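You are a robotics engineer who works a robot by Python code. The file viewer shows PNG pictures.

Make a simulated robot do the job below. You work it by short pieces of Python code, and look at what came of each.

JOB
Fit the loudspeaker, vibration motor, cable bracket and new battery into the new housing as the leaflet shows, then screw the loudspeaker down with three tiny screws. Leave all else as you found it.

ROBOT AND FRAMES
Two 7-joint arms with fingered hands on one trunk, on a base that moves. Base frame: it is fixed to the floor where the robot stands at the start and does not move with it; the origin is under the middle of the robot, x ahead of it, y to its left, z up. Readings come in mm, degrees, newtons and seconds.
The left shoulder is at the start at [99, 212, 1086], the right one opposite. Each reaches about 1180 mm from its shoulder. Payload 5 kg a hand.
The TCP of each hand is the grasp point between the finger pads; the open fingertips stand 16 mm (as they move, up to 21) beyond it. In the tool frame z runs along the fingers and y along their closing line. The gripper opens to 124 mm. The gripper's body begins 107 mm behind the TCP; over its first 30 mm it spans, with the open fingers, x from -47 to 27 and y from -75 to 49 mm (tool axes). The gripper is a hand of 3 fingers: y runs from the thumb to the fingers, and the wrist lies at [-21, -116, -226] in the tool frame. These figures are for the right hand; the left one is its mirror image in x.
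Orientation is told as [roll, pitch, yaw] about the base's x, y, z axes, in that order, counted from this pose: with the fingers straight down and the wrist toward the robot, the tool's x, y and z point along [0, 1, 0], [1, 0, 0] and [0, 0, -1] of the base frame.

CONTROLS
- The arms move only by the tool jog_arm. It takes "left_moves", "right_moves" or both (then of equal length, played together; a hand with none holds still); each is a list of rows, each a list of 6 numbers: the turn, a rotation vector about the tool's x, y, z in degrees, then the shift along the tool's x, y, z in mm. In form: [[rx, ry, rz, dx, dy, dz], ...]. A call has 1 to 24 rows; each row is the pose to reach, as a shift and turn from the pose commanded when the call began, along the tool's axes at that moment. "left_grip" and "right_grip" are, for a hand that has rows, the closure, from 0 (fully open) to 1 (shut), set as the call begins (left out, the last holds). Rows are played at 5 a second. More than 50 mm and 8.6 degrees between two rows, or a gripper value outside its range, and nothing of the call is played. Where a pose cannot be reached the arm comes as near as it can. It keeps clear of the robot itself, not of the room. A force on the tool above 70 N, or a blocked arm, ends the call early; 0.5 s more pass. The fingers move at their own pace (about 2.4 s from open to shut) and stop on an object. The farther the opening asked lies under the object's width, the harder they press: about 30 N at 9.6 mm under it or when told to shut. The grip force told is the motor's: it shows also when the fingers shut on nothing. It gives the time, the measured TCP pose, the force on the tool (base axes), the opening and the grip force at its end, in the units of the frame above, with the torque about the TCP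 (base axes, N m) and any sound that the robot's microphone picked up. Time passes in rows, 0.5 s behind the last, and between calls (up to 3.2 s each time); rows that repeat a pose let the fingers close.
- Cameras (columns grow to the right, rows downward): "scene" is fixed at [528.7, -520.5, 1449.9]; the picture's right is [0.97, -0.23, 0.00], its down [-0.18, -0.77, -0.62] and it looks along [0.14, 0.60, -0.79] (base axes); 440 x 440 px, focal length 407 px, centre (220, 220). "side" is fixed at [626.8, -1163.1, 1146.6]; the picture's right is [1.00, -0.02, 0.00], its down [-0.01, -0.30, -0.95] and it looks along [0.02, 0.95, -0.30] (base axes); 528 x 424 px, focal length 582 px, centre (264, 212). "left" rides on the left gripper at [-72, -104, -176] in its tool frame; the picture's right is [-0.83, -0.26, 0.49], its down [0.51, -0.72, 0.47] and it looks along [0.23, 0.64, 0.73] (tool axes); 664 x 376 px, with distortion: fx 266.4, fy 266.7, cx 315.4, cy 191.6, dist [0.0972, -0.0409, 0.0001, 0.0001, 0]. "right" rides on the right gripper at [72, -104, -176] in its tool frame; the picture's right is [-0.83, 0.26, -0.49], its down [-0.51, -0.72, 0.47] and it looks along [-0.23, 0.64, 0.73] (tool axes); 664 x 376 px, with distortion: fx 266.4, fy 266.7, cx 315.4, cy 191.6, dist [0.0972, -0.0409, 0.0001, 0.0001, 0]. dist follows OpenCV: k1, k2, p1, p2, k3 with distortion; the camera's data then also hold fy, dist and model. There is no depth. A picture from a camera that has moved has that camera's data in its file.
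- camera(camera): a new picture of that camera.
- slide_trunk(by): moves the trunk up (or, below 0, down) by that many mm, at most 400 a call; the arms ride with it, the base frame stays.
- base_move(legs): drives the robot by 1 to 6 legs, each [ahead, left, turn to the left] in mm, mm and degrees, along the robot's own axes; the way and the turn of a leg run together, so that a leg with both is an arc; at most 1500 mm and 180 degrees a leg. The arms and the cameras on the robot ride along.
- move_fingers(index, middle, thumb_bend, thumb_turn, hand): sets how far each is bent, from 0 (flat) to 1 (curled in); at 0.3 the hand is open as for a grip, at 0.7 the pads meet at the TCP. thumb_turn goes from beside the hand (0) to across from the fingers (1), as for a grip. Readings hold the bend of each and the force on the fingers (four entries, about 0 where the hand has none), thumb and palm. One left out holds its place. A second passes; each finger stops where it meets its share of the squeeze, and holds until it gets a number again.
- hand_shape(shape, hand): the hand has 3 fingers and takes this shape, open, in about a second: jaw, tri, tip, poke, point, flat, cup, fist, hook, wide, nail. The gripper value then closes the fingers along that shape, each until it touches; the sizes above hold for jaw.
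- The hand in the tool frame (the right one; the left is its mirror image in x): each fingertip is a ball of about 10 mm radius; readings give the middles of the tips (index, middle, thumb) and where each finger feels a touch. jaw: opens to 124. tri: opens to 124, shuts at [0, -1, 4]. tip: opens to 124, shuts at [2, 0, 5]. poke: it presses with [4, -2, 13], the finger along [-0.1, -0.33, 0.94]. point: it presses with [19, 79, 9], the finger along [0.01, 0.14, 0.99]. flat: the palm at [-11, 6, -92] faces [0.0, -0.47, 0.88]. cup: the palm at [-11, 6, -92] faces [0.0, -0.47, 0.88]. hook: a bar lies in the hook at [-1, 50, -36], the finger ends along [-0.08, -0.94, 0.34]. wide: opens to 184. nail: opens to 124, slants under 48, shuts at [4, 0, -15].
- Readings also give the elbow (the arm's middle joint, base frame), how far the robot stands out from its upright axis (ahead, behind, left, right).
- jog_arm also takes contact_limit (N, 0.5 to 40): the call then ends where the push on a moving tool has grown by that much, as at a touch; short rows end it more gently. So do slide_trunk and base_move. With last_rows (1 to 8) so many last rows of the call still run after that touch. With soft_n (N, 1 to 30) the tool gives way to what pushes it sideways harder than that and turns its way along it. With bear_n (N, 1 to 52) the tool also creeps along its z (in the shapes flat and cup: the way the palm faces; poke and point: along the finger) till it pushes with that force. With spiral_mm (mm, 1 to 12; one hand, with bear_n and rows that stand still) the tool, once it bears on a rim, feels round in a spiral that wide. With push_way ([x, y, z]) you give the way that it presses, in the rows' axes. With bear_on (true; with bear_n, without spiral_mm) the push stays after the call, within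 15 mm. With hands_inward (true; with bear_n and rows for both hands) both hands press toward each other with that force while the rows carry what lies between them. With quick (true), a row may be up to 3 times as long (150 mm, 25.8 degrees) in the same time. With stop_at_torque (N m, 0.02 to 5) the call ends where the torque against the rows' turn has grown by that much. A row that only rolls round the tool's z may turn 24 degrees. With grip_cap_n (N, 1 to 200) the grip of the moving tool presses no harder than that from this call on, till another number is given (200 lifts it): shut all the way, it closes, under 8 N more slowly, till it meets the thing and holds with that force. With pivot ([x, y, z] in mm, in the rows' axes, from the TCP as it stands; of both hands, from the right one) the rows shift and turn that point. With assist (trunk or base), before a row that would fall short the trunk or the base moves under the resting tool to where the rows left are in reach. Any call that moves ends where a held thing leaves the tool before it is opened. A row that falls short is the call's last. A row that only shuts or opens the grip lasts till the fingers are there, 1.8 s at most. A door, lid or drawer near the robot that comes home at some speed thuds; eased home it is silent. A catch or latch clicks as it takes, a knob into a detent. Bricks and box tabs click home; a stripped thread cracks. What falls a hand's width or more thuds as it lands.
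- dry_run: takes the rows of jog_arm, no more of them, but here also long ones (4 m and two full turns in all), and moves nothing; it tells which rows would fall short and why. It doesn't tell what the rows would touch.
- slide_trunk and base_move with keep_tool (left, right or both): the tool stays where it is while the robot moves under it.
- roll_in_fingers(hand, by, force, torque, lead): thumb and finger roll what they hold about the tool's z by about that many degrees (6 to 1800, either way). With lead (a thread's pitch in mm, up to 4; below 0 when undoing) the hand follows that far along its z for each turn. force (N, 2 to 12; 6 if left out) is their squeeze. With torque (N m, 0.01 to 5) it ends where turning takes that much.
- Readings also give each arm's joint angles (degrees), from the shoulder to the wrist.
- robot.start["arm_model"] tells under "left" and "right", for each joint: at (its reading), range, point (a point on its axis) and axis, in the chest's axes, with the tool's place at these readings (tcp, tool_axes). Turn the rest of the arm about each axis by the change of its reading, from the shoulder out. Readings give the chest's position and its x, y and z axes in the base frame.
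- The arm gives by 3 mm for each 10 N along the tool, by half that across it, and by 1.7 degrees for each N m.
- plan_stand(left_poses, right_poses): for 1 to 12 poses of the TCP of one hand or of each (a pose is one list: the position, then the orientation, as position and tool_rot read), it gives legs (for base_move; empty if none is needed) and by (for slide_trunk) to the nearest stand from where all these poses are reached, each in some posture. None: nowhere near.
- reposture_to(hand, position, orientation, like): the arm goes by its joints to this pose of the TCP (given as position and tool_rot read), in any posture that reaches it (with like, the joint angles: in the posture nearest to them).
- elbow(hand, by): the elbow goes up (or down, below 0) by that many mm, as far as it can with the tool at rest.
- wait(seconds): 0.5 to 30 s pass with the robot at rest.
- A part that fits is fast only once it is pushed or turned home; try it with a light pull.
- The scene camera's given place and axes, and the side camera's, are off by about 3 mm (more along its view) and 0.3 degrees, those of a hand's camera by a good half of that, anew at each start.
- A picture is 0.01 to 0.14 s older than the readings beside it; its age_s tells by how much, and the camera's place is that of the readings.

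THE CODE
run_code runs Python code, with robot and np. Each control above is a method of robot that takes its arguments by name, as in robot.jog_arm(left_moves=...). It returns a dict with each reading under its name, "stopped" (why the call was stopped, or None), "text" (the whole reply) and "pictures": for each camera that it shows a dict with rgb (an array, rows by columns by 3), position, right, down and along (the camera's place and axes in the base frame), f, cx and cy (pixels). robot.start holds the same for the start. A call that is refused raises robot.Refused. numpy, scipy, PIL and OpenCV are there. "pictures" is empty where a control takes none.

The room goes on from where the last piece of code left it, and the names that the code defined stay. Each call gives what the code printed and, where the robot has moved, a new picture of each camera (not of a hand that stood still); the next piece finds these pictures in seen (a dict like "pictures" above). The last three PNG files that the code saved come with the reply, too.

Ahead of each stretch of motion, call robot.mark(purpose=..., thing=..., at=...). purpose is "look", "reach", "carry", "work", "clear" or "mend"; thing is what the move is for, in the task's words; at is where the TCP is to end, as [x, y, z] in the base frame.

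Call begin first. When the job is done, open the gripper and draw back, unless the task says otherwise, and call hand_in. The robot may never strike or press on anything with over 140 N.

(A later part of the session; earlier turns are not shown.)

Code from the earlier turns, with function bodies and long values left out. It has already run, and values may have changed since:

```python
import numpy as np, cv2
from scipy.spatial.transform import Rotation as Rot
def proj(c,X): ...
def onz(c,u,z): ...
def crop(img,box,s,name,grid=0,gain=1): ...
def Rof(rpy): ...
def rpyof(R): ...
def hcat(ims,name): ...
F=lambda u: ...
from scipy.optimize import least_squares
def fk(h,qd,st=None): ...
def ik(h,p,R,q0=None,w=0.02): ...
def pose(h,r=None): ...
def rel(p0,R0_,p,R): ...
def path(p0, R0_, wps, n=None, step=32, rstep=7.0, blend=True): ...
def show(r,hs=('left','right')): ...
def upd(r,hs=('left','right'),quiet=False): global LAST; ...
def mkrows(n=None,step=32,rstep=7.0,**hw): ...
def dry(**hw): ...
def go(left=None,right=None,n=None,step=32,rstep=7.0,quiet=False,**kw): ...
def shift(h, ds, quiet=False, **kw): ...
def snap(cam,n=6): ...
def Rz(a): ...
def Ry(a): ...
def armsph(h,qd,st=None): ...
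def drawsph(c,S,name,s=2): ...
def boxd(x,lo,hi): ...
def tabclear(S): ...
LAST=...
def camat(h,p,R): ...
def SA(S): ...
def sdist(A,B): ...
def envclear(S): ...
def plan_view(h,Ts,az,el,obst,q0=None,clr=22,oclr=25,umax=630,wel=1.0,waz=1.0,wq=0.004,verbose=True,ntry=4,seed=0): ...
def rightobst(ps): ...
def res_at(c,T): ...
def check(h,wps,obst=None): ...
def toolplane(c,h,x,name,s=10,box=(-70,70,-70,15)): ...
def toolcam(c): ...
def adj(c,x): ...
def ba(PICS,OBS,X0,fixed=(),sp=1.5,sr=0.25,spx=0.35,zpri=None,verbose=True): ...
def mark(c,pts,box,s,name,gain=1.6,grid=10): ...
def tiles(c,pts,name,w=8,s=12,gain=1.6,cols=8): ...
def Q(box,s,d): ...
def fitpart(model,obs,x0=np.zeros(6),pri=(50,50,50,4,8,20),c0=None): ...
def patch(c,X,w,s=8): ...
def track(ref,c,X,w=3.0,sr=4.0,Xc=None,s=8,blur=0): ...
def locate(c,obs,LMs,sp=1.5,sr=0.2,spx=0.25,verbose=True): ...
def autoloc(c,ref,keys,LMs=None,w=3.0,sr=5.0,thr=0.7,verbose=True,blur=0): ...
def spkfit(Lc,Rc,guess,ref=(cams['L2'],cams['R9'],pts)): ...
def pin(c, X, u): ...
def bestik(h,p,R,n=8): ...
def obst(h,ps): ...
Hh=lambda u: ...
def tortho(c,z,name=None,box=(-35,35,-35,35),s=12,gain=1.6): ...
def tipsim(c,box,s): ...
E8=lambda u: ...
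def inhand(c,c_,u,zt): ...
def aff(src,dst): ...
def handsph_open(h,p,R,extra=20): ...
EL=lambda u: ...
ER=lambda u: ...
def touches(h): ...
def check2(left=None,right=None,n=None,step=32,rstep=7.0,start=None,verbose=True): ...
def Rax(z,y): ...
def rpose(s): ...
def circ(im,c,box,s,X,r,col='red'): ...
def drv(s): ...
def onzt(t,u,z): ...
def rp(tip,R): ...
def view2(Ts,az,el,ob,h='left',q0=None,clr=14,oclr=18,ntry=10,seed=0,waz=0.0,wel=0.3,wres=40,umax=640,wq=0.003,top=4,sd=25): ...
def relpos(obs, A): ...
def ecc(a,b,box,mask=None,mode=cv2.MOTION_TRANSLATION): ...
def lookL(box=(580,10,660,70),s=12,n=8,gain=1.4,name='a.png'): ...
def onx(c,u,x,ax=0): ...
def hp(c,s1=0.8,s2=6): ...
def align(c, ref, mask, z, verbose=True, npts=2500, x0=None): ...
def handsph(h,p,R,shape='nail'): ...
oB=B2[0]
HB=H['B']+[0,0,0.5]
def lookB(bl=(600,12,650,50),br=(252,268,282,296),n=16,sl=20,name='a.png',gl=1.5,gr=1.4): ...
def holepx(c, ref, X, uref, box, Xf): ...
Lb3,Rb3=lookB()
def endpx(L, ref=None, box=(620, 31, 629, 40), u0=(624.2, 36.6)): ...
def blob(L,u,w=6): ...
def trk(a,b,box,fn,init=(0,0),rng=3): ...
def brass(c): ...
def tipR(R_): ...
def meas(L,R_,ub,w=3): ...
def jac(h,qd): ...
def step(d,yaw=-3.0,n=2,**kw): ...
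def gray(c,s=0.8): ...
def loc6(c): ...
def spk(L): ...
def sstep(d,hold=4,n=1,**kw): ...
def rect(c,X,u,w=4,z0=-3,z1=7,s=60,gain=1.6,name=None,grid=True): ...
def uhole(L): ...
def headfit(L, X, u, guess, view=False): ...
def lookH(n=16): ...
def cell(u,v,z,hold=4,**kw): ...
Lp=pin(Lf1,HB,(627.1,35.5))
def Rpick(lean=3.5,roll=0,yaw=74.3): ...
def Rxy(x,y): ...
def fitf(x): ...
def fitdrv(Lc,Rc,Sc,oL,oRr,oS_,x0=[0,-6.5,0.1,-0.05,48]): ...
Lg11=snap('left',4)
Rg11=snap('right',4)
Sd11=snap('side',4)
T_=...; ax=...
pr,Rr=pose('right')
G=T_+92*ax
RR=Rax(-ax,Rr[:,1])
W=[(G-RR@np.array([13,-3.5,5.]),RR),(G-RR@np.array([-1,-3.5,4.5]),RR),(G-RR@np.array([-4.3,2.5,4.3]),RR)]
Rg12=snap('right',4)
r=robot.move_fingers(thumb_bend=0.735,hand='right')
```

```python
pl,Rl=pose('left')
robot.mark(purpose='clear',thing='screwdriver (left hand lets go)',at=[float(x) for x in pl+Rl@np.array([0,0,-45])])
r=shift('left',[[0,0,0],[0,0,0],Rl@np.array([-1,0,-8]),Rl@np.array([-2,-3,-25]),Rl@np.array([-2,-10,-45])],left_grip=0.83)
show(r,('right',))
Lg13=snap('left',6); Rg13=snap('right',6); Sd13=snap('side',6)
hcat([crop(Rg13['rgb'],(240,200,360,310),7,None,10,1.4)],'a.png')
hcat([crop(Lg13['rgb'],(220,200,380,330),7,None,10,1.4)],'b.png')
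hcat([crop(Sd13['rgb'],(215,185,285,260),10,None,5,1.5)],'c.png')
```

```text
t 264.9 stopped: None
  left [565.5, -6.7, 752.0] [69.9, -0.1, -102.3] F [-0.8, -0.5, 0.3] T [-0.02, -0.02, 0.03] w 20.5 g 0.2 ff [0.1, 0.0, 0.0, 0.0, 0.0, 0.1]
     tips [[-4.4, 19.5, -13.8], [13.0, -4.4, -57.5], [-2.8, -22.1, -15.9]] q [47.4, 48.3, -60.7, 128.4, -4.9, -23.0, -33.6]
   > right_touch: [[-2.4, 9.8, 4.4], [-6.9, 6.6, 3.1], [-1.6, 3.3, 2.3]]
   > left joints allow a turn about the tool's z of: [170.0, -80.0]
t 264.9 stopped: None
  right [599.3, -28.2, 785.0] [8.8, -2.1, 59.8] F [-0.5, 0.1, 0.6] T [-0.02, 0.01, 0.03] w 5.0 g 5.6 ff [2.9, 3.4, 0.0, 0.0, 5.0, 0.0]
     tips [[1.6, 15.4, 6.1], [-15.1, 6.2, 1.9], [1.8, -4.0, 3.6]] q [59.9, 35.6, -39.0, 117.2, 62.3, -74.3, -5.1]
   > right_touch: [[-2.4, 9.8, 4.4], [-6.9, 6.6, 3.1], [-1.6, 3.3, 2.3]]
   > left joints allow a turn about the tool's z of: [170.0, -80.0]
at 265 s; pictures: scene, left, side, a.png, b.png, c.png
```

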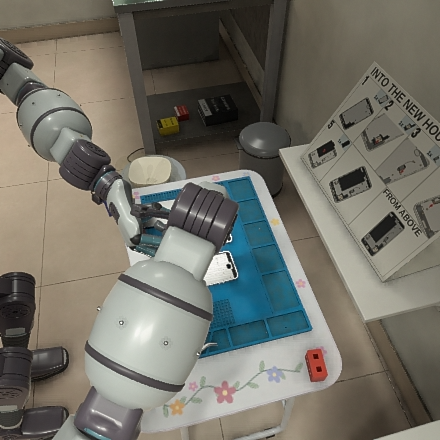

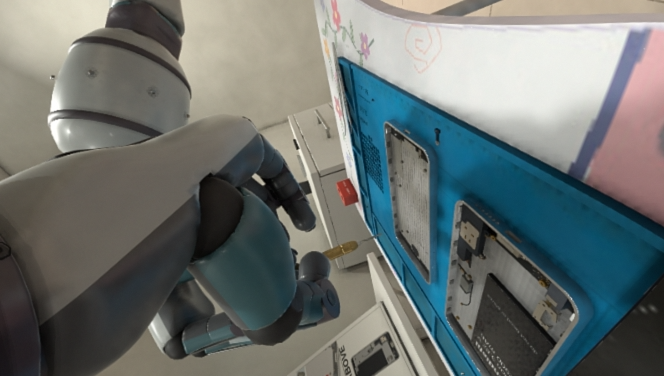

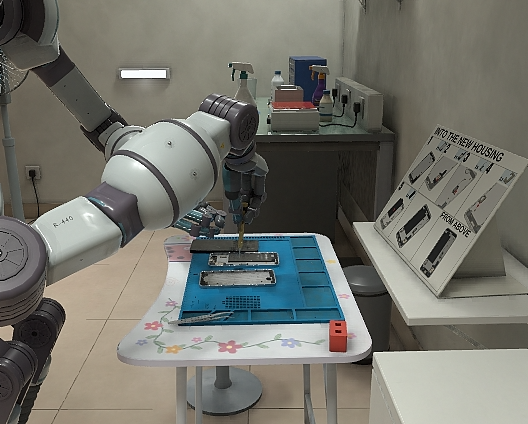

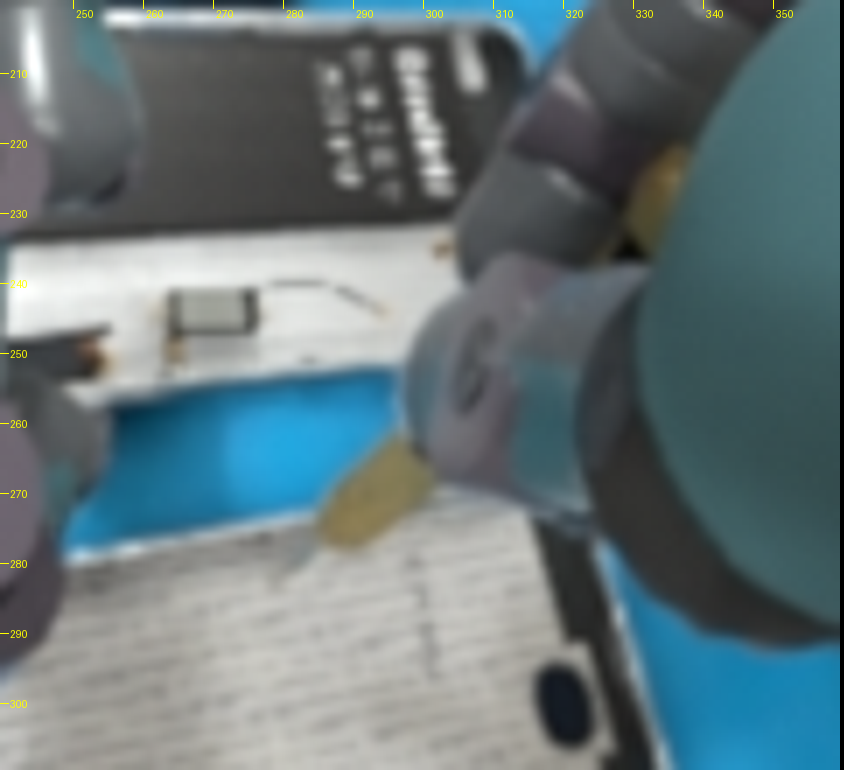

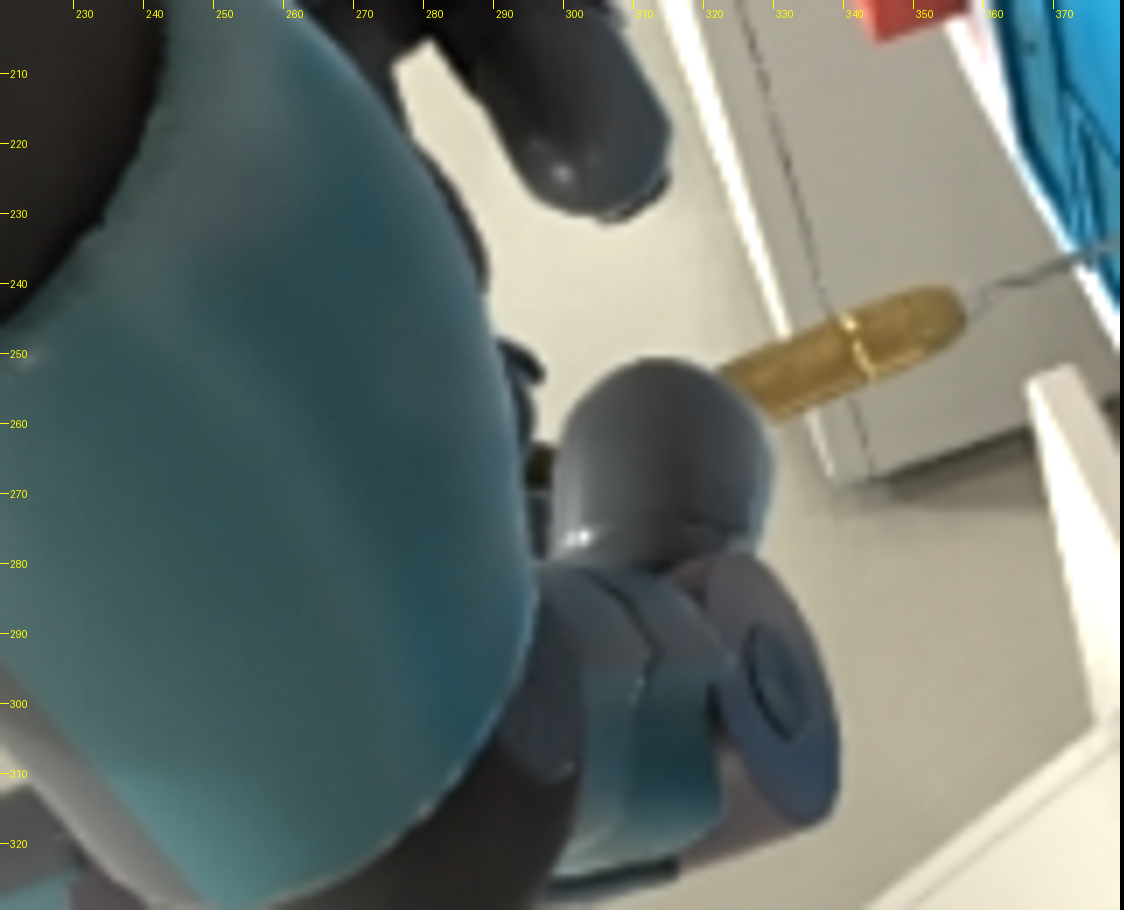

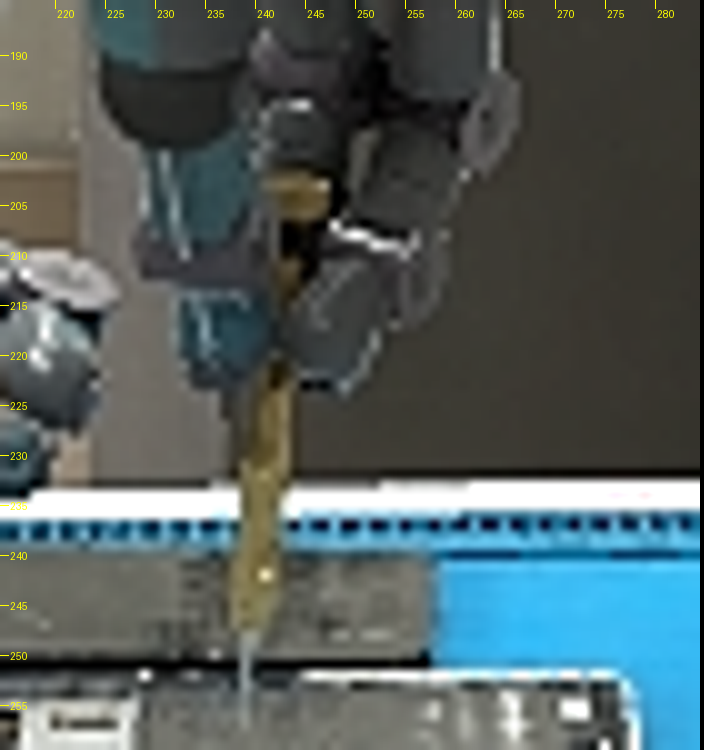

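```python
def fitR(obs,x0=[-4,6.3,0,0,93],prior=(-4,6.3),verbose=True):
    # obs: list of (cam, [(s,u,w)], offset0, offset_sd)
    pr,Rr=pose('right')
    def f(x):
        p0=pr+Rr@np.array([x[0],x[1],3.5]); a=-Rr@np.array([x[2],x[3],1]); a/=np.linalg.norm(a); X=lambda s:p0+(s-x[4])*a
        out=[(x[0]-prior[0])/0.8,(x[1]-prior[1])/0.8]
        for i,(c,O,o0,sd) in enumerate(obs):
            o=x[5+2*i:7+2*i]; out+=list((o-o0)/sd)
            for s_,u,w in O:
                if s_ is None:
                    A_,B_=proj(c,X(30))+o,proj(c,X(100))+o; t=(B_-A_)/np.linalg.norm(B_-A_); out.append((t[0]*(u[1]-A_[1])-t[1]*(u[0]-A_[0]))/w)
                else: out+=list((proj(c,X(s_))+o-u)/w)
        return np.array(out)
    s=least_squares(f,list(x0)+[v for o in obs for v in o[2]]); x=s.x
    a=np.array([x[2],x[3],1]); a/=np.linalg.norm(a); tip=np.array([x[0],x[1],3.5])+x[4]*a
    if verbose: print(x.round(3),s.fun.round(1),'tip',tip.round(2),'axis',a.round(3))
    return tip,a
TIP,AX=fitR([(Rg13,[(25,(285.3,276),.8),(None,(297,265.5),.4),(None,(281,280),.5)],(-1.4,1.8),.8),(Lg13,[(25,(357.3,243.7),.6),(None,(326,255.7),.4),(None,(372,237.5),.4)],(-0.8,0),1.5),(Sd13,[(None,(239,253),.3),(None,(241,233),.3),(121,(244,203.7),.5)],(-0.9,1.35),.4)])
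```

```text
[-4.07  5.58 -0.06 -0.08 93.59 -2.46  3.04 -0.56  0.42 -0.51  0.9 ] [-0.1 -0.9 -1.3  1.6  1.5 -1.3  0.1  0.1  0.2  0.3 -0.3 -0.6  1.2 -0.9  1.  -1.1  0.1  0.3 -0.6  1.5] tip [-9.69 -2.08 96.61] axis [-0.06 -0.08  0.99]
at 265 s; pictures: none, as the robot has not moved
```

```python
def Rd(yaw,ax_=None):
    a=AX if ax_ is None else ax_; v=np.cross(a,[0,0,1.]); n=np.linalg.norm(v)
    return Rof([0,0,yaw])@Rot.from_rotvec(v/n*np.arcsin(n)).as_matrix()
DRV=False
print({k:(np.round(v,1) if k!='R' else '') for k,v in oB.items()})
SL=armsph('left',oB['q'])+handsph('left',oB['p'],oB['R'])
print(len(armsph('left',oB['q'])),[(np.round(c).tolist(),r) for c,r in handsph('right',np.zeros(3),np.eye(3))])
for sg in (1,-1):
    qv=np.array(LAST['right_joint angles'])
    for yaw in np.arange(60,60+sg*200,sg*15):
        R=Rd(yaw); p=HB+[0,0,2]-R@TIP; qv,e=ik('right',p,R,qv)
        SR=armsph('right',qv)+handsph('right',p,R); D=sdist(SL,SR); i,j=np.unravel_index(D.argmin(),D.shape)
        print(yaw,round(e),round(D.min()),(i,j),qv.round())
```

```text
{'p': array([707. , 159.9, 689.6]), 'R': '', 'rpy': array([ 31.9, -26.1, -48.1]), 'cam': array([497.2, 162.9, 743.9]), 'res': np.float64(0.3), 'az': np.float64(118.8), 'el': np.float64(33.9), 'u': array([625.5,  29.4]), 'env': np.float64(14.8), 'obs': np.float64(21.9), 'q': array([ 38.5,  41.9, -35.7, 114. ,  -2.5, -30.6,  13.5]), 'elbow': array([159.2, 515.8, 827.3]), 'cost': np.float64(73.6)}
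10 [([-21.0, -116.0, -226.0], 42), ([-18.0, -80.0, -190.0], 42), ([-15.0, -45.0, -155.0], 42), ([-12.0, -15.0, -120.0], 40), ([-8.0, 20.0, -100.0], 36), ([-5.0, 50.0, -80.0], 28), ([0.0, 58.0, -45.0], 20), ([3.0, 45.0, -22.0], 14), ([3.0, 18.0, -15.0], 12), ([-10.0, 20.0, -50.0], 24), ([0.0, -35.0, -95.0], 26), ([0.0, -52.0, -65.0], 22), ([0.0, -55.0, -28.0], 16), ([3.0, -35.0, -18.0], 12), ([3.0, -14.0, -15.0], 12), ([72.0, -104.0, -176.0], 22), ([45.0, -108.0, -195.0], 22)]
60 0 34 (np.int64(13), np.int64(16)) [ 55.  31. -45. 122.  46. -71.  -0.]
75 0 36 (np.int64(13), np.int64(16)) [ 59.  31. -45. 118.  60. -72. -17.]
90 0 38 (np.int64(12), np.int64(16)) [ 62.  30. -46. 112.  71. -76. -33.]
105 0 43 (np.int64(12), np.int64(16)) [ 66.  28. -48. 107.  80. -83. -47.]
120 0 52 (np.int64(12), np.int64(15)) [ 70.  25. -50. 101.  86. -90. -60.]
135 0 59 (np.int64(12), np.int64(15)) [ 73.  22. -53.  96.  90. -98. -71.]
150 0 68 (np.int64(12), np.int64(15)) [  77.   19.  -57.   92.   92. -106.  -82.]
165 0 68 (np.int64(14), np.int64(13)) [  80.   16.  -60.   89.   92. -113.  -93.]
180 0 52 (np.int64(14), np.int64(21)) [  87.   16.  -71.   86.   96. -114. -105.]
195 0 38 (np.int64(14), np.int64(21)) [  94.   14.  -82.   86.   99. -114. -117.]
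210 0 29 (np.int64(14), np.int64(21)) [ 101.   12.  -91.   86.  100. -114. -128.]
225 0 24 (np.int64(14), np.int64(22)) [ 105.   10.  -99.   88.   98. -114. -140.]
240 0 21 (np.int64(13), np.int64(21)) [ 109.    8. -104.   92.   94. -114. -150.]
255 0 21 (np.int64(12), np.int64(21)) [ 111.    7. -107.   96.   88. -114. -161.]
60 0 34 (np.int64(13), np.int64(16)) [ 55.  31. -45. 122.  46. -71.  -0.]
45 0 37 (np.int64(13), np.int64(16)) [ 50.  27. -43. 126.  31. -76.  14.]
30 0 39 (np.int64(14), np.int64(16)) [ 46.  23. -42. 128.  17. -82.  26.]
15 0 46 (np.int64(14), np.int64(16)) [ 44.  18. -43. 129.   2. -89.  36.]
0 0 56 (np.int64(14), np.int64(16)) [ 42.  13. -44. 128. -11. -96.  45.]
-15 0 65 (np.int64(25), np.int64(22)) [  41.    7.  -46.  126.  -23. -103.   53.]
-30 0 50 (np.int64(9), np.int64(25)) [  41.    2.  -46.  122.  -33. -110.   61.]
-45 0 42 (np.int64(9), np.int64(25)) [  39.   -6.  -43.  117.  -45. -114.   66.]
-60 0 39 (np.int64(25), np.int64(22)) [  35.  -16.  -37.  112.  -59. -114.   69.]
-75 11 31 (np.int64(12), np.int64(21)) [  34.  -22.  -33.  108.  -67. -114.   77.]
-90 42 23 (np.int64(12), np.int64(21)) [  33.  -22.  -32.  107.  -68. -114.   89.]
-105 73 21 (np.int64(12), np.int64(21)) [  32.  -22.  -31.  107.  -67. -114.  101.]
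-120 103 21 (np.int64(13), np.int64(21)) [  31.  -22.  -30.  108.  -65. -114.  114.]
-135 130 24 (np.int64(14), np.int64(22)) [  30.  -22.  -28.  109.  -59. -114.  129.]
at 265 s; pictures: none, as the robot has not moved
```

```python
Hs=onz(Lp,(632.7,35.6),652.3); print('screw head',Hs)
pB=np.array([706.8,160.1,692.7]); RB=Rof([32.1,-26.3,-47.8])
pr,Rr=pose('right'); tip0=pr+Rr@TIP
R60=Rd(60)
LW=[(np.array([565,70,775.]),Rof([62,-4,-92])),(np.array([630,165,760.]),Rof([45,-16,-66])),(pB+[-8,12,18],Rof([34,-25,-50])),(pB,RB)]
RW=[(rp(tip0+[0,-8,0],Rr),Rr),(rp(tip0+[-8,5,0],R60),R60),(rp(Hs+[5,-15,28],R60),R60),(rp(Hs+[0,0,9],R60),R60)]
DRV=True
st=check2(LW,RW,step=26)
```

```text
screw head [559.41  47.53 652.3 ]
14 ikerr,env,mutual [(0, 29, 24), (0, 29, 22), (0, 28, 23), (0, 28, 26), (0, 27, 21), (0, 26, 5), (0, 25, 0), (0, 23, -1), (0, 22, 2), (0, 21, 11), (0, 17, 21), (0, 12, 30), (0, 7, 38), (0, 1, 34)] {'left': [35.0, 38.0, -30.0, 114.0, 2.0, -31.0, 4.0], 'right': [56.0, 31.0, -45.0, 123.0, 46.0, -72.0, 1.0]}
at 265 s; pictures: none, as the robot has not moved
```

```python
Hs=np.array([559.6,45.6,652.3])
LW=[(np.array([560,90,770.]),Rof([62,-4,-92])),(np.array([620,195,745.]),Rof([45,-16,-66])),(pB+[-10,25,18],Rof([34,-25,-50])),(pB,RB)]
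RW=[(rp(tip0+[0,-8,0],Rr),Rr),(rp(tip0+[-5,-5,0],R60),R60),(rp(Hs+[10,-25,30],R60),R60),(rp(Hs+[0,0,9],R60),R60)]
st=check2(LW,RW,step=26)
```

```text
15 ikerr,env,mutual [(0, 29, 27), (0, 29, 28), (0, 28, 34), (0, 28, 43), (0, 27, 46), (0, 26, 37), (0, 25, 31), (0, 25, 33), (0, 24, 34), (0, 22, 35), (0, 19, 37), (0, 15, 45), (0, 10, 47), (0, 6, 45), (0, 1, 36)] {'left': [35.0, 38.0, -30.0, 114.0, 2.0, -31.0, 4.0], 'right': [55.0, 31.0, -45.0, 123.0, 47.0, -72.0, 0.0]}
at 265 s; pictures: none, as the robot has not moved
```

```python
robot.mark(purpose='mend',thing='first tiny screw, lying in the shifted lug',at=[float(x) for x in RW[-1][0]])
r=go(left=LW,right=RW,step=26)
Lc1=snap('left',16); Rc1=snap('right',8); Sdc1=snap('side',6)
hcat([crop(Lc1['rgb'],(560,0,664,80),9,None,10,1.5)],'a.png')
hcat([crop(Rc1['rgb'],(240,220,345,310),8,None,10,1.4)],'b.png')
```

```text
t 268.4 stopped: None
  left [706.7, 159.8, 691.9] [32.0, -26.1, -47.5] F [-0.4, -0.1, -0.2] T [-0.01, 0.0, 0.01] w 20.5 g 0.0 ff [0.0, 0.1, 0.1, 0.1, 0.2, 0.0]
     tips [[-4.4, 19.5, -13.8], [13.0, -4.4, -57.5], [-2.8, -22.1, -15.9]] q [35.0, 38.0, -30.1, 114.5, 1.9, -31.2, 4.8]
  right [553.2, 42.4, 758.0] [3.3, -4.4, 59.7] F [-0.2, -0.5, 0.9] T [-0.02, -0.02, 0.01] w 3.9 g 4.2 ff [2.8, 2.5, 0.1, 0.0, 3.5, 0.0]
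     tips [[1.6, 15.4, 6.1], [-14.9, 3.5, 1.3], [2.1, -2.6, 1.5]] q [55.8, 30.6, -45.0, 123.2, 46.1, -72.5, 0.9]
   > right_touch: [[-3.0, 10.2, 4.0], [-7.9, 7.0, 2.2], [-2.2, 3.7, 2.1]]
   > left joints allow a turn about the tool's z of: [170.0, -40.0]
   > right joints allow a turn about the tool's z of: [120.0, -210.0]
at 268 s; pictures: scene, right, left, side, a.png, b.png
```

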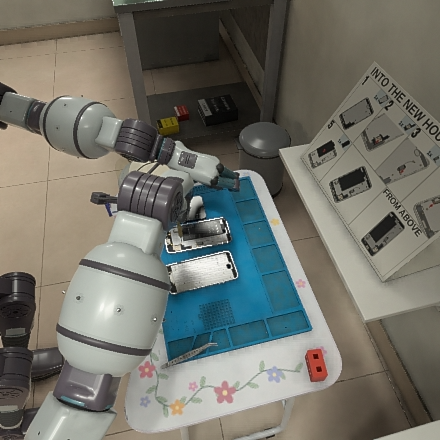

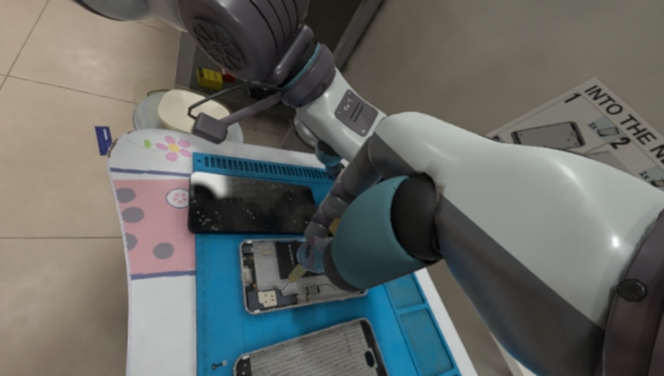

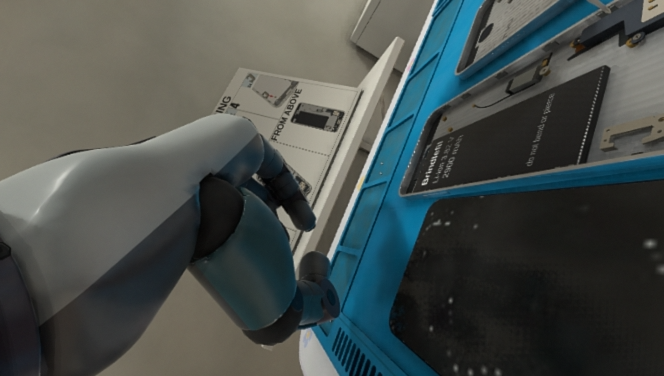

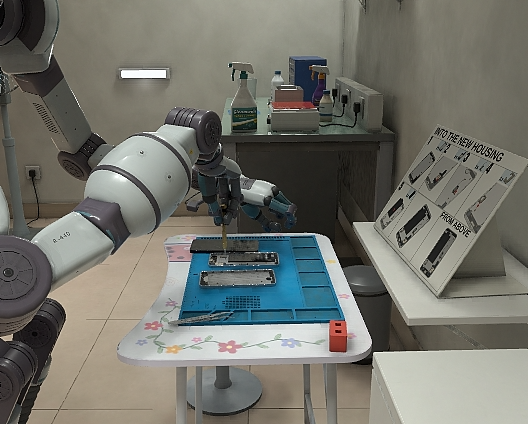

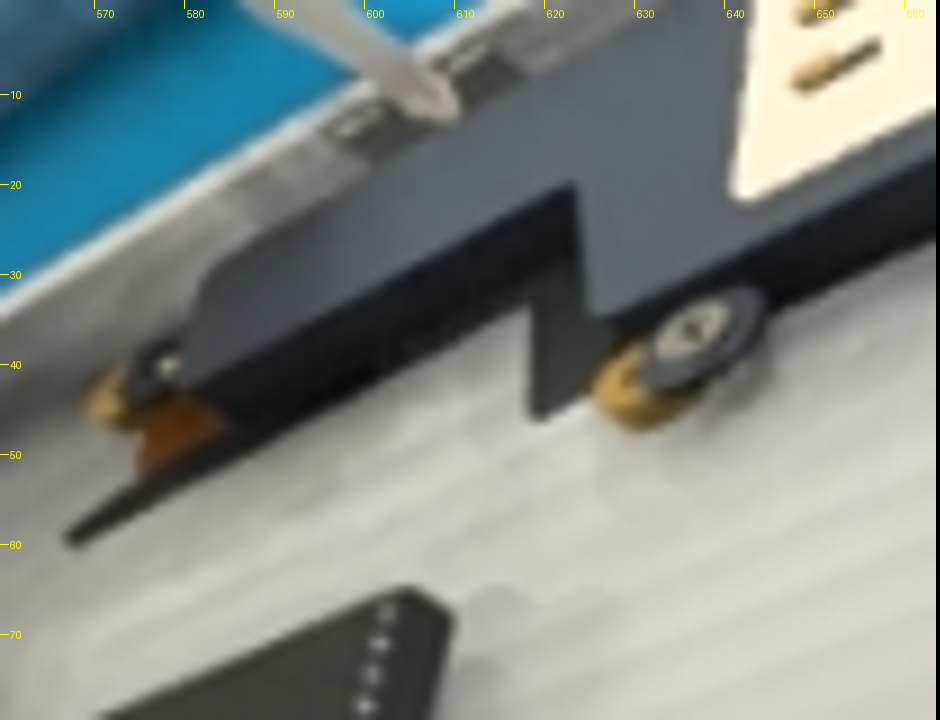

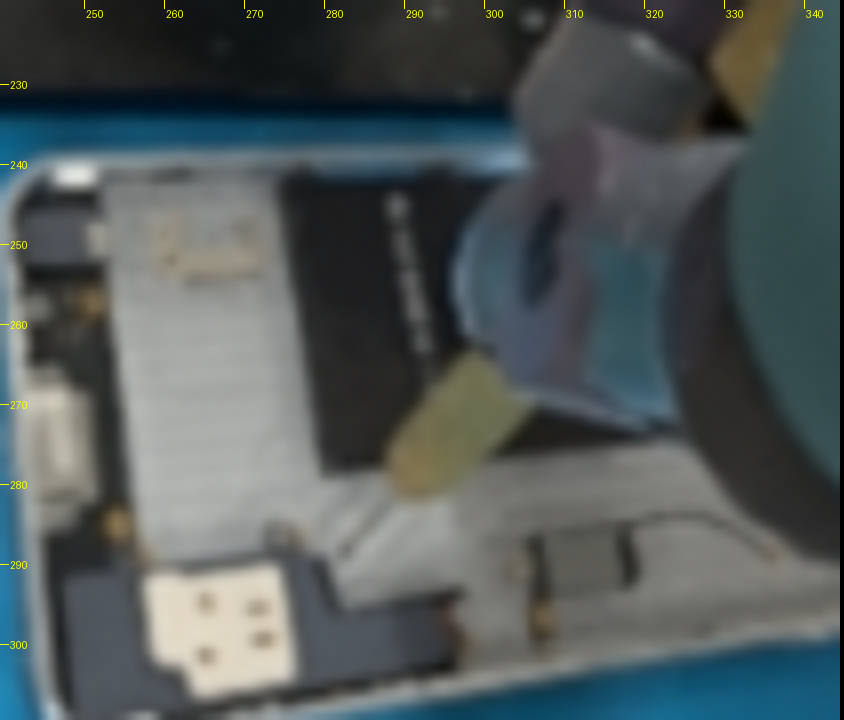

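```python
hcat([crop(Rc1['rgb'],(268,258,312,302),18,None,2,1.3),crop(Sdc1['rgb'],(205,210,245,265),14,None,5,1.4)],'a.png')
hcat([crop(Lc1['rgb'],(580,0,620,22),24,None,2,1.4)],'b.png')
# housing-fixed pin for the left camera
dA=(ecc(Lb3,Lc1,(590,58,612,76))[0]); dB=ecc(Lb3,Lc1,(560,52,585,64))[0]; print(dA,dB,uhole(Lb3),uhole(Lc1),spk(Lc1))
pt,Rt,n_,e=loc6(Rc1); print(pt,rpyof(Rt),n_,e)
```

```text
[3.63 1.7 ] [3.15 0.31] [626.24  39.09] [637.09  37.36] [-2.34  0.43]
[551.4   42.68 757.41] [ 3.22 -4.42 60.13] 66 0.28699693802892057
at 268 s; pictures: a.png, b.png
```

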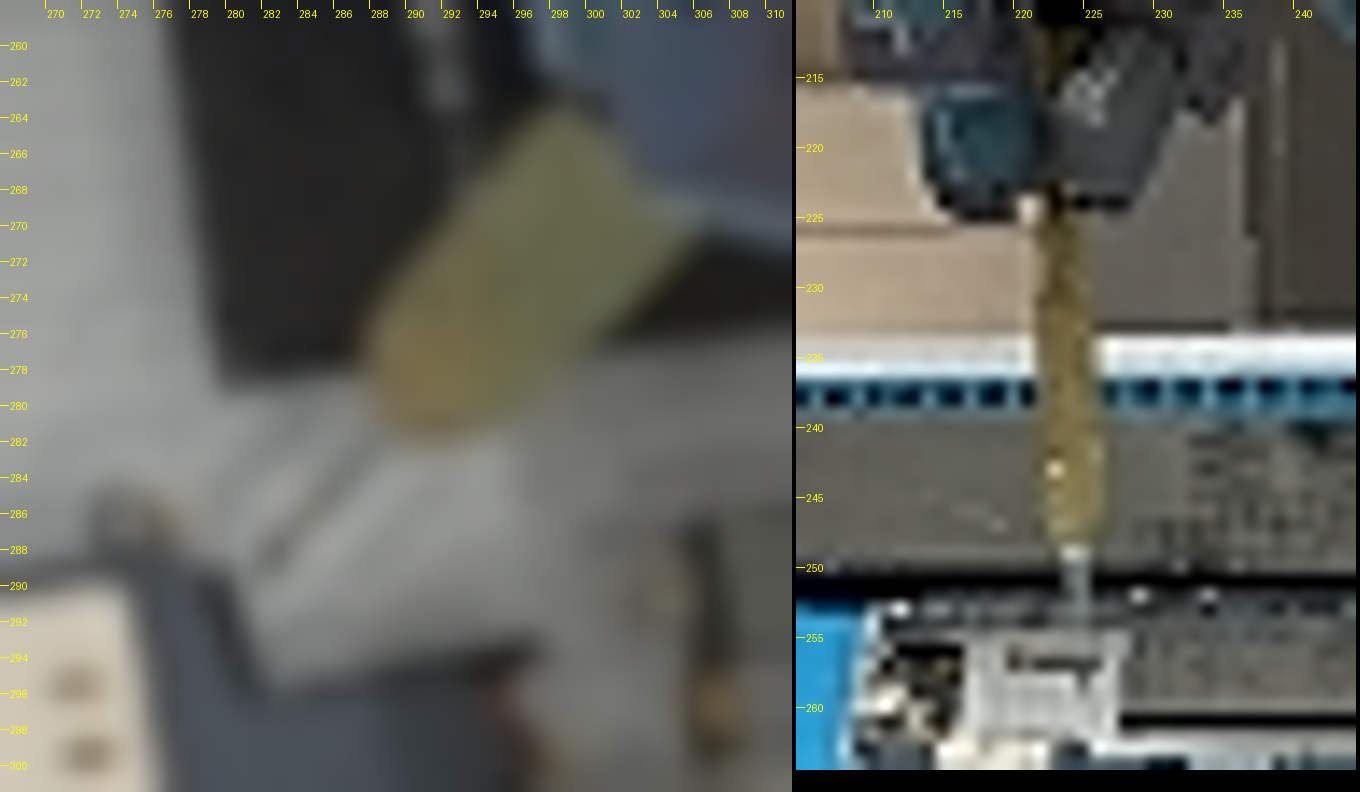

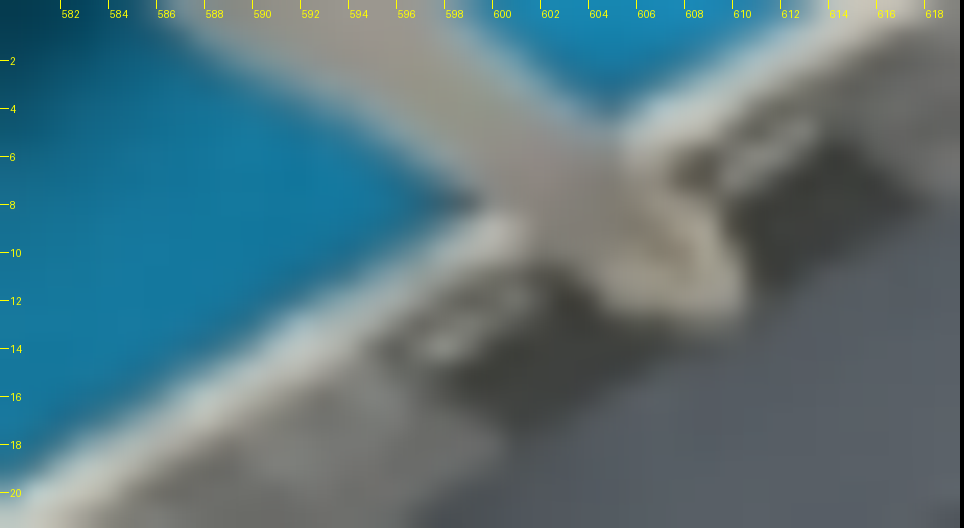

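```python
uB=uhole(Lb3)+np.array([3.6,1.2]); Lp=pin(Lc1,HB,uB); Hs=onz(Lp,(636.4,36.0),652.3); print('head',Hs, onz(Lp,(637.7,36.9),651.8))
d,e=relpos([(Lc1,(636.4,36.0),(609.5,12.0)),(Rc1,(274.2,286.0),(280.7,289.0))],Hs); print('tip rel head',d,e)
pr,Rr=pose('right'); print('tip in tool by reading',Rr.T@(Hs+d-pr))
oR=np.array([274.2,286.0])-proj(Rc1,Hs); oL=np.array([636.4,36])-proj(Lc1,Hs); print(oR,oL)
TIP,AX=fitR([(Rc1,[(25,(289.3,280.3),.8),(None,(302.3,266.7),.4),(0,(280.7,289),.8)],(-1.4,1.8),.8),(Lc1,[(0,(609.5,12),.4),(None,(592,0.3),.4)],oL,3),(Sdc1,[(None,(224.3,251),.3),(None,(223.4,232),.3),(None,(222.6,212),.5)],(-0.9,1.35),.4)],x0=[-4,6.3,-.1,-.1,93],prior=(-4.1,6.8))
```

```text
head [559.38  45.44 652.3 ] [559.25  45.59 651.8 ]
tip rel head [ 2.68 -6.38 10.22] [array([ 1.53, -0.57]), array([ 0.38, -0.16])]
tip in tool by reading [-14.81  -5.74  94.63]
[-0.78  0.67] [ 1.27 -0.35]
[-5.28  7.54 -0.11 -0.14 92.79 -1.48  1.97  1.33 -1.17 -0.57  1.34] [-1.5  0.9 -0.1  0.2  0.8 -0.4  0.7  0.4  1.2  0.  -0.3 -1.1  1.6 -1.9  0.8 -0.   0.9 -0.1 -0.4] tip [-15.43  -5.28  94.84] axis [-0.11 -0.14  0.98]
at 268 s; pictures: none, as the robot has not moved
```

```python
def tipmove(d,R=None,n=2,hold=3,**kw):
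    # shift the bit tip by d (base) and turn the hand to R about the tip
    p,R0=pose('right'); R=R0 if R is None else R
    rv=Rot.from_matrix(R0.T@R).as_rotvec(degrees=True); rows=[]
    for k in list(range(1,n+1))+[n]*hold:
        rows.append([float(x) for x in np.r_[rv*k/n,R0.T@(np.array(d,float)*k/n)]])
    return upd(robot.jog_arm(right_moves=rows,pivot=[float(x) for x in TIP],**kw),('right',))
r=tipmove([-2.68,6.38,-7.0],Rd(60),n=3,hold=3)
Lc2=snap('left',16); Rc2=snap('right',8)
hcat([crop(Lc2['rgb'],(605,5,660,55),14,None,5,1.5),crop(Rc2['rgb'],(268,262,312,306),16,None,2,1.3)],'a.png')
print(ecc(Rc1,Rc2,(286,266,304,284)))
```

```text
t 269.8 stopped: None
  right [551.8, 41.5, 751.8] [6.2, -7.9, 59.3] F [-0.2, 0.4, 0.4] T [-0.01, -0.03, -0.02] w 3.7 g 4.4 ff [2.8, 2.5, 0.0, 0.1, 3.4, 0.0]
     tips [[1.6, 15.4, 6.1], [-14.6, 4.2, 1.2], [2.1, -2.6, 1.5]] q [53.3, 31.9, -43.1, 122.4, 49.6, -67.4, -1.2]
   > left_mean force: [0.04, 0.3, 0.23]
   > right_mean force: [0.21, 0.23, 0.29]
   > right_touch: [[-3.8, 10.2, 3.9], [-8.7, 7.1, 2.2], [-3.1, 3.6, 3.4]]
   > right joints allow a turn about the tool's z of: [120.0, -200.0]
(array([-0.56,  3.07]), 0.925)
at 270 s; pictures: scene, right, side, a.png
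```

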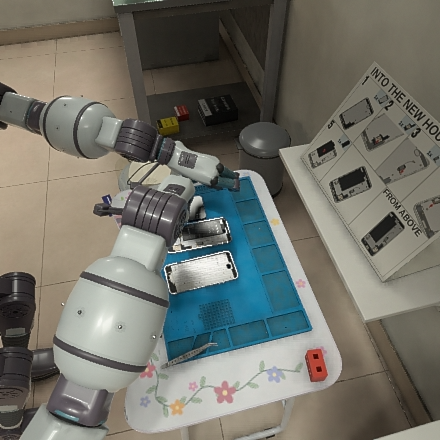

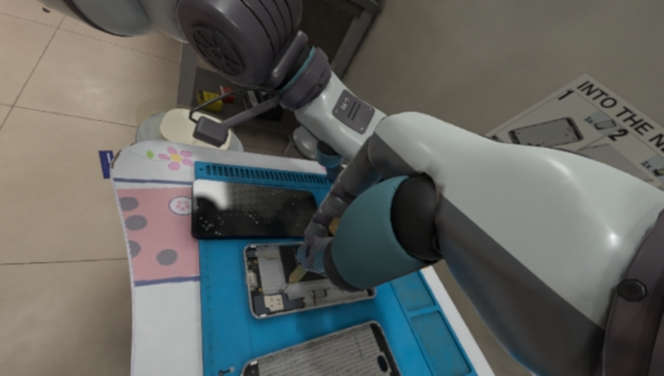

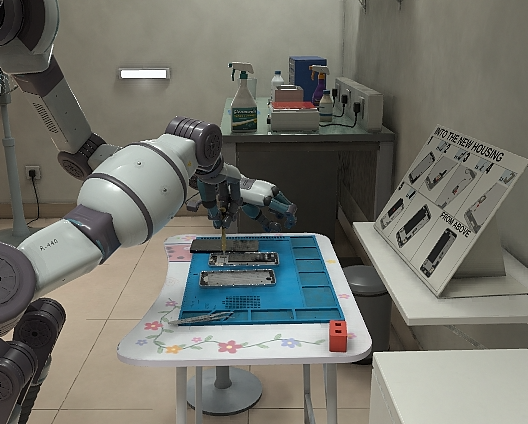

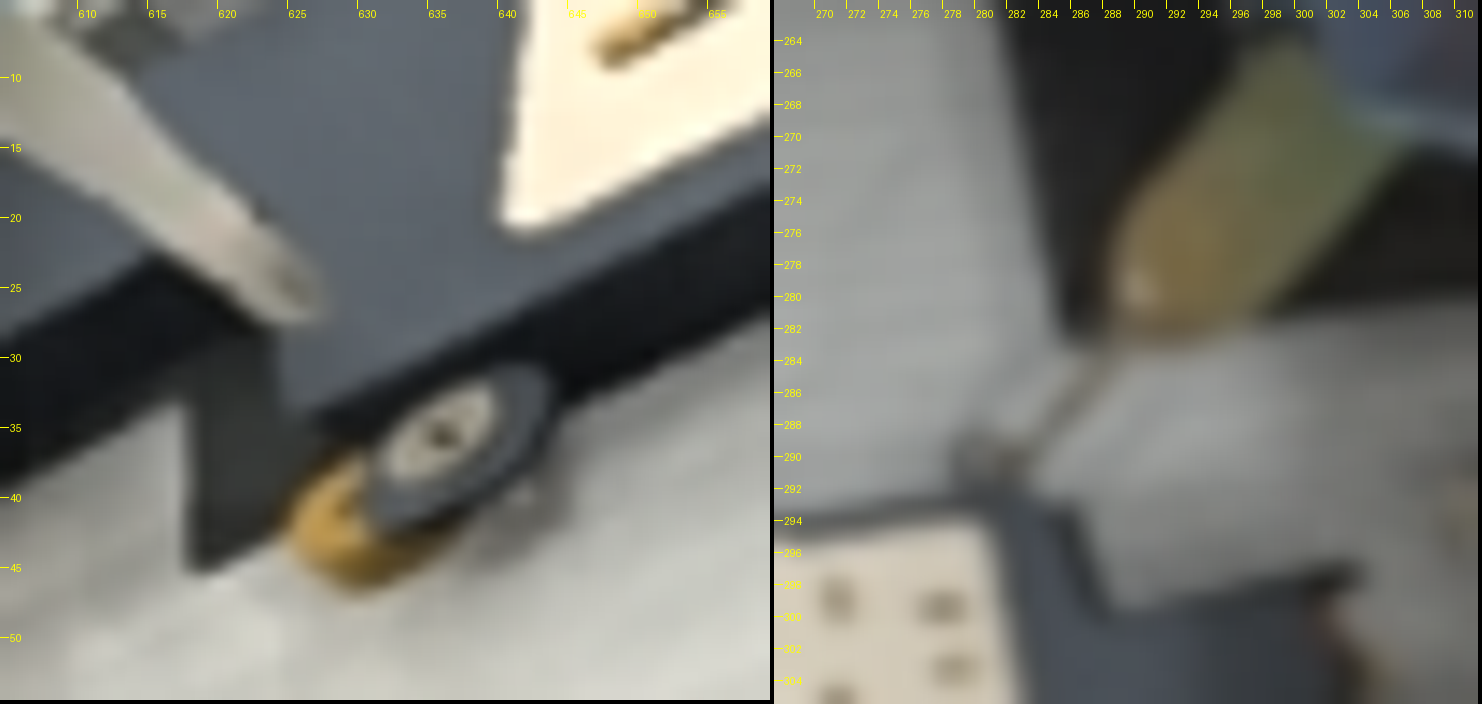

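```python
d,e=relpos([(Lc2,(635.8,35.8),(626.8,27.0)),(Rc2,(280.3,290.2),(281.8,290.3))],Hs); print(d,e)
tipw=Hs+d; spot=np.array([556,54,649.5])
robot.mark(purpose='mend',thing='screwdriver grip (slide down to the knurl)',at=[float(x) for x in rp(spot,pose('right')[1])+[0,0,-38]])
dd=spot-tipw
r=shift('right',[[dd[0]*0.8,dd[1]*0.8,0],dd+[0,0,2.5],dd+[0,0,1],dd+[0,0,0],dd+[0,0,-1],dd+[0,0,-2]],contact_limit=1.5)
Lc3=snap('left',8); Rc3=snap('right',4)
hcat([crop(Lc3['rgb'],(594,10,664,80),10,None,5,1.5),crop(Rc3['rgb'],(268,262,312,306),16,None,2,1.3)],'a.png')
```

```text
[ 0.21 -1.53  4.03] [array([ 1.34, -0.42]), array([ 0.33, -0.14])]
t 271.7 stopped: stopped in row 6 (right hand): the force on the tool changed by as much as was asked; the commanded pose now lies on the row's line, as far along as the tool got
  right [547.6, 51.3, 744.5] [6.1, -7.9, 59.3] F [0.4, 0.2, -0.2] T [0.01, 0.03, 0.03] w 3.3 g 4.9 ff [2.9, 2.9, 0.0, 0.0, 3.5, 0.1]
     tips [[1.6, 15.4, 6.1], [-14.6, 4.2, 1.2], [2.1, -2.6, 1.5]] q [52.9, 30.9, -44.0, 122.1, 48.0, -67.2, -0.8]
   > right_touch: [[-3.8, 10.0, 3.8], [-7.7, 6.8, 0.9], [-2.3, 4.5, 3.3]]
   > right joints allow a turn about the tool's z of: [120.0, -200.0]
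   > stopped in row 6 (right hand): the force on the tool changed by as much as was asked; the commanded pose now lies on the row's line, as far along as the tool got
at 274 s; pictures: scene, right, side, a.png
```

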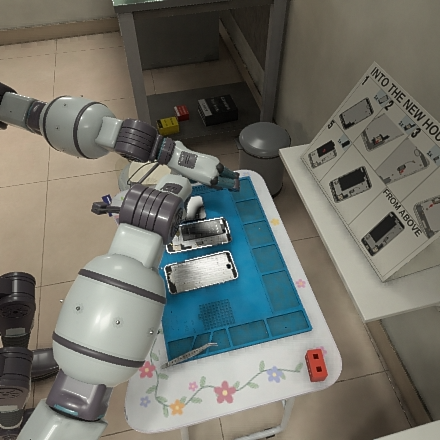

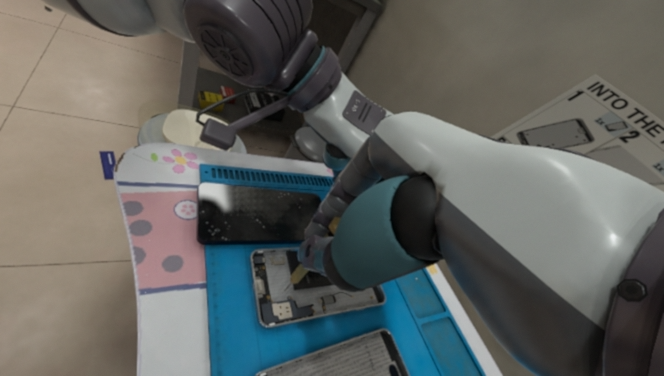

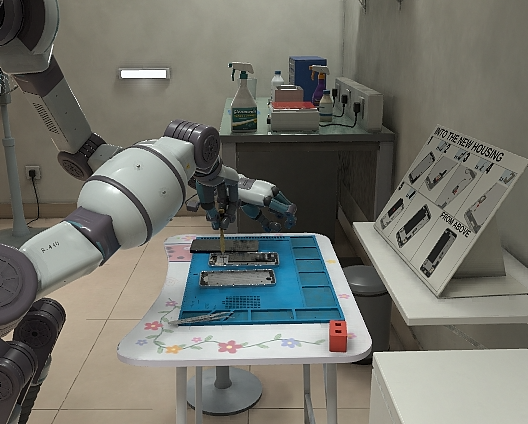

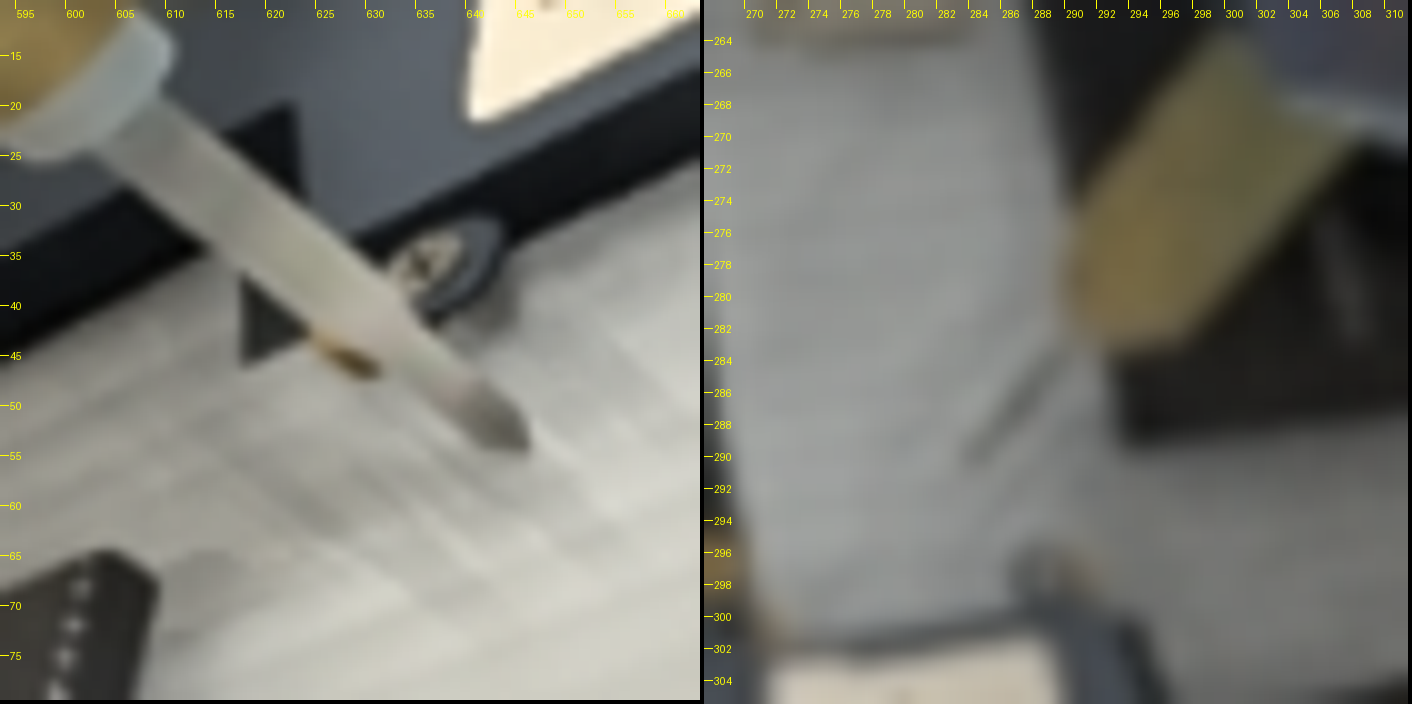

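```python
Sdc3=snap('side',6)
def pinL(L):
    a=(ecc(Lb3,L,(590,58,612,76))[0]+ecc(Lb3,L,(560,52,585,64))[0])/2
    return pin(L,HB,uhole(Lb3)+a+np.array([0.2,0.2]))
Lp=pinL(Lc3); tw=onz(Lp,(645.8,54.3),649.5); print('tip',tw)
pr,Rr=pose('right'); pc=pr+Rr@np.array([-4.5,7,3.]); print('pinch',pc,(pc-tw)/np.linalg.norm(pc-tw))
print('vertical in left',proj(Lp,tw+[0,0,19]),'seen',(606.3,21.7))
g=Rr@np.array([-0.59,0.81,0]); print('groove dir',g)
mark(Sdc3,{'tip':tw,'pc':pc,'v':tw+[0,0,93]},(200,200,250,270),12,'a.png',gain=1.4,grid=5)
```

```text
tip [557.14  53.47 649.5 ]
pinch [554.96  55.55 742.03] [-0.02  0.02  1.  ]
vertical in left [607.85  23.72] seen (606.3, 21.7)
groove dir [0.92 0.4  0.05]
at 274 s; pictures: a.png
```

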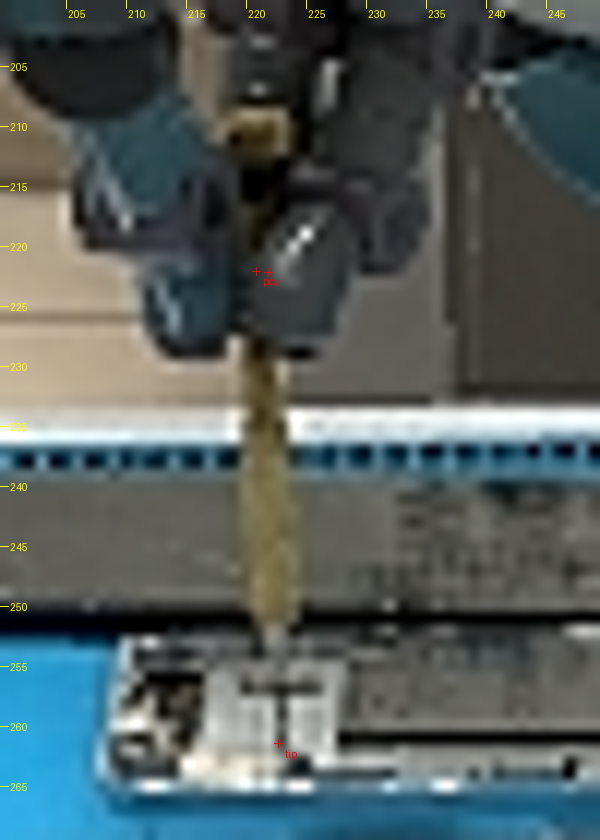

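```python
r=shift('right',[[0,0,-0.8],[3,0,-0.8],[6,0,-0.8]])
r=robot.move_fingers(thumb_bend=0.712,hand='right'); upd(r,('right',)); print(r['right_bend'])
Lc4=snap('left',8); Rc4=snap('right',4)
hcat([crop(Lc4['rgb'],(594,10,664,80),10,None,5,1.5),crop(Rc4['rgb'],(268,222,352,306),8,None,5,1.3)],'a.png')
```

```text
t 274.7 stopped: None
  right [553.0, 50.9, 743.3] [6.2, -7.9, 59.3] F [-0.2, 0.7, 1.4] T [0.02, -0.01, 0.03] w 3.2 g 5.0 ff [3.1, 3.2, 0.0, 0.0, 3.9, 0.0]
     tips [[1.6, 15.4, 6.1], [-14.6, 4.2, 1.2], [2.1, -2.6, 1.5]] q [53.3, 30.7, -43.9, 121.3, 48.4, -67.1, -1.3]
   > right_touch: [[-2.5, 10.0, 4.3], [-8.4, 7.6, 0.5], [-1.6, 4.7, 2.5]]
   > right joints allow a turn about the tool's z of: [120.0, -200.0]
t 276.0 stopped: None
  right [555.7, 49.8, 742.3] [6.4, -7.8, 59.4] F [0.3, -0.6, 0.7] T [-0.01, 0.0, -0.03] w 6.2 g 2.0 ff [0.7, 1.6, 0.0, 0.0, 2.3, 0.0]
     tips [[2.9, 12.9, 5.1], [-15.2, 8.0, 3.2], [-0.6, -8.4, 3.5]] q [53.4, 30.7, -43.9, 121.2, 48.5, -67.0, -1.4]
   > left_mean force: [0.06, -0.12, 0.0]
   > right_mean force: [0.0, 0.04, 0.83]
   > right_touch: [[-4.0, 6.9, 3.8], [-7.6, 4.7, 4.3], [-4.3, -0.7, 3.9]]
[0.67, 0.71, 0.7, 1.0]
at 276 s; pictures: scene, right, side, a.png
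```

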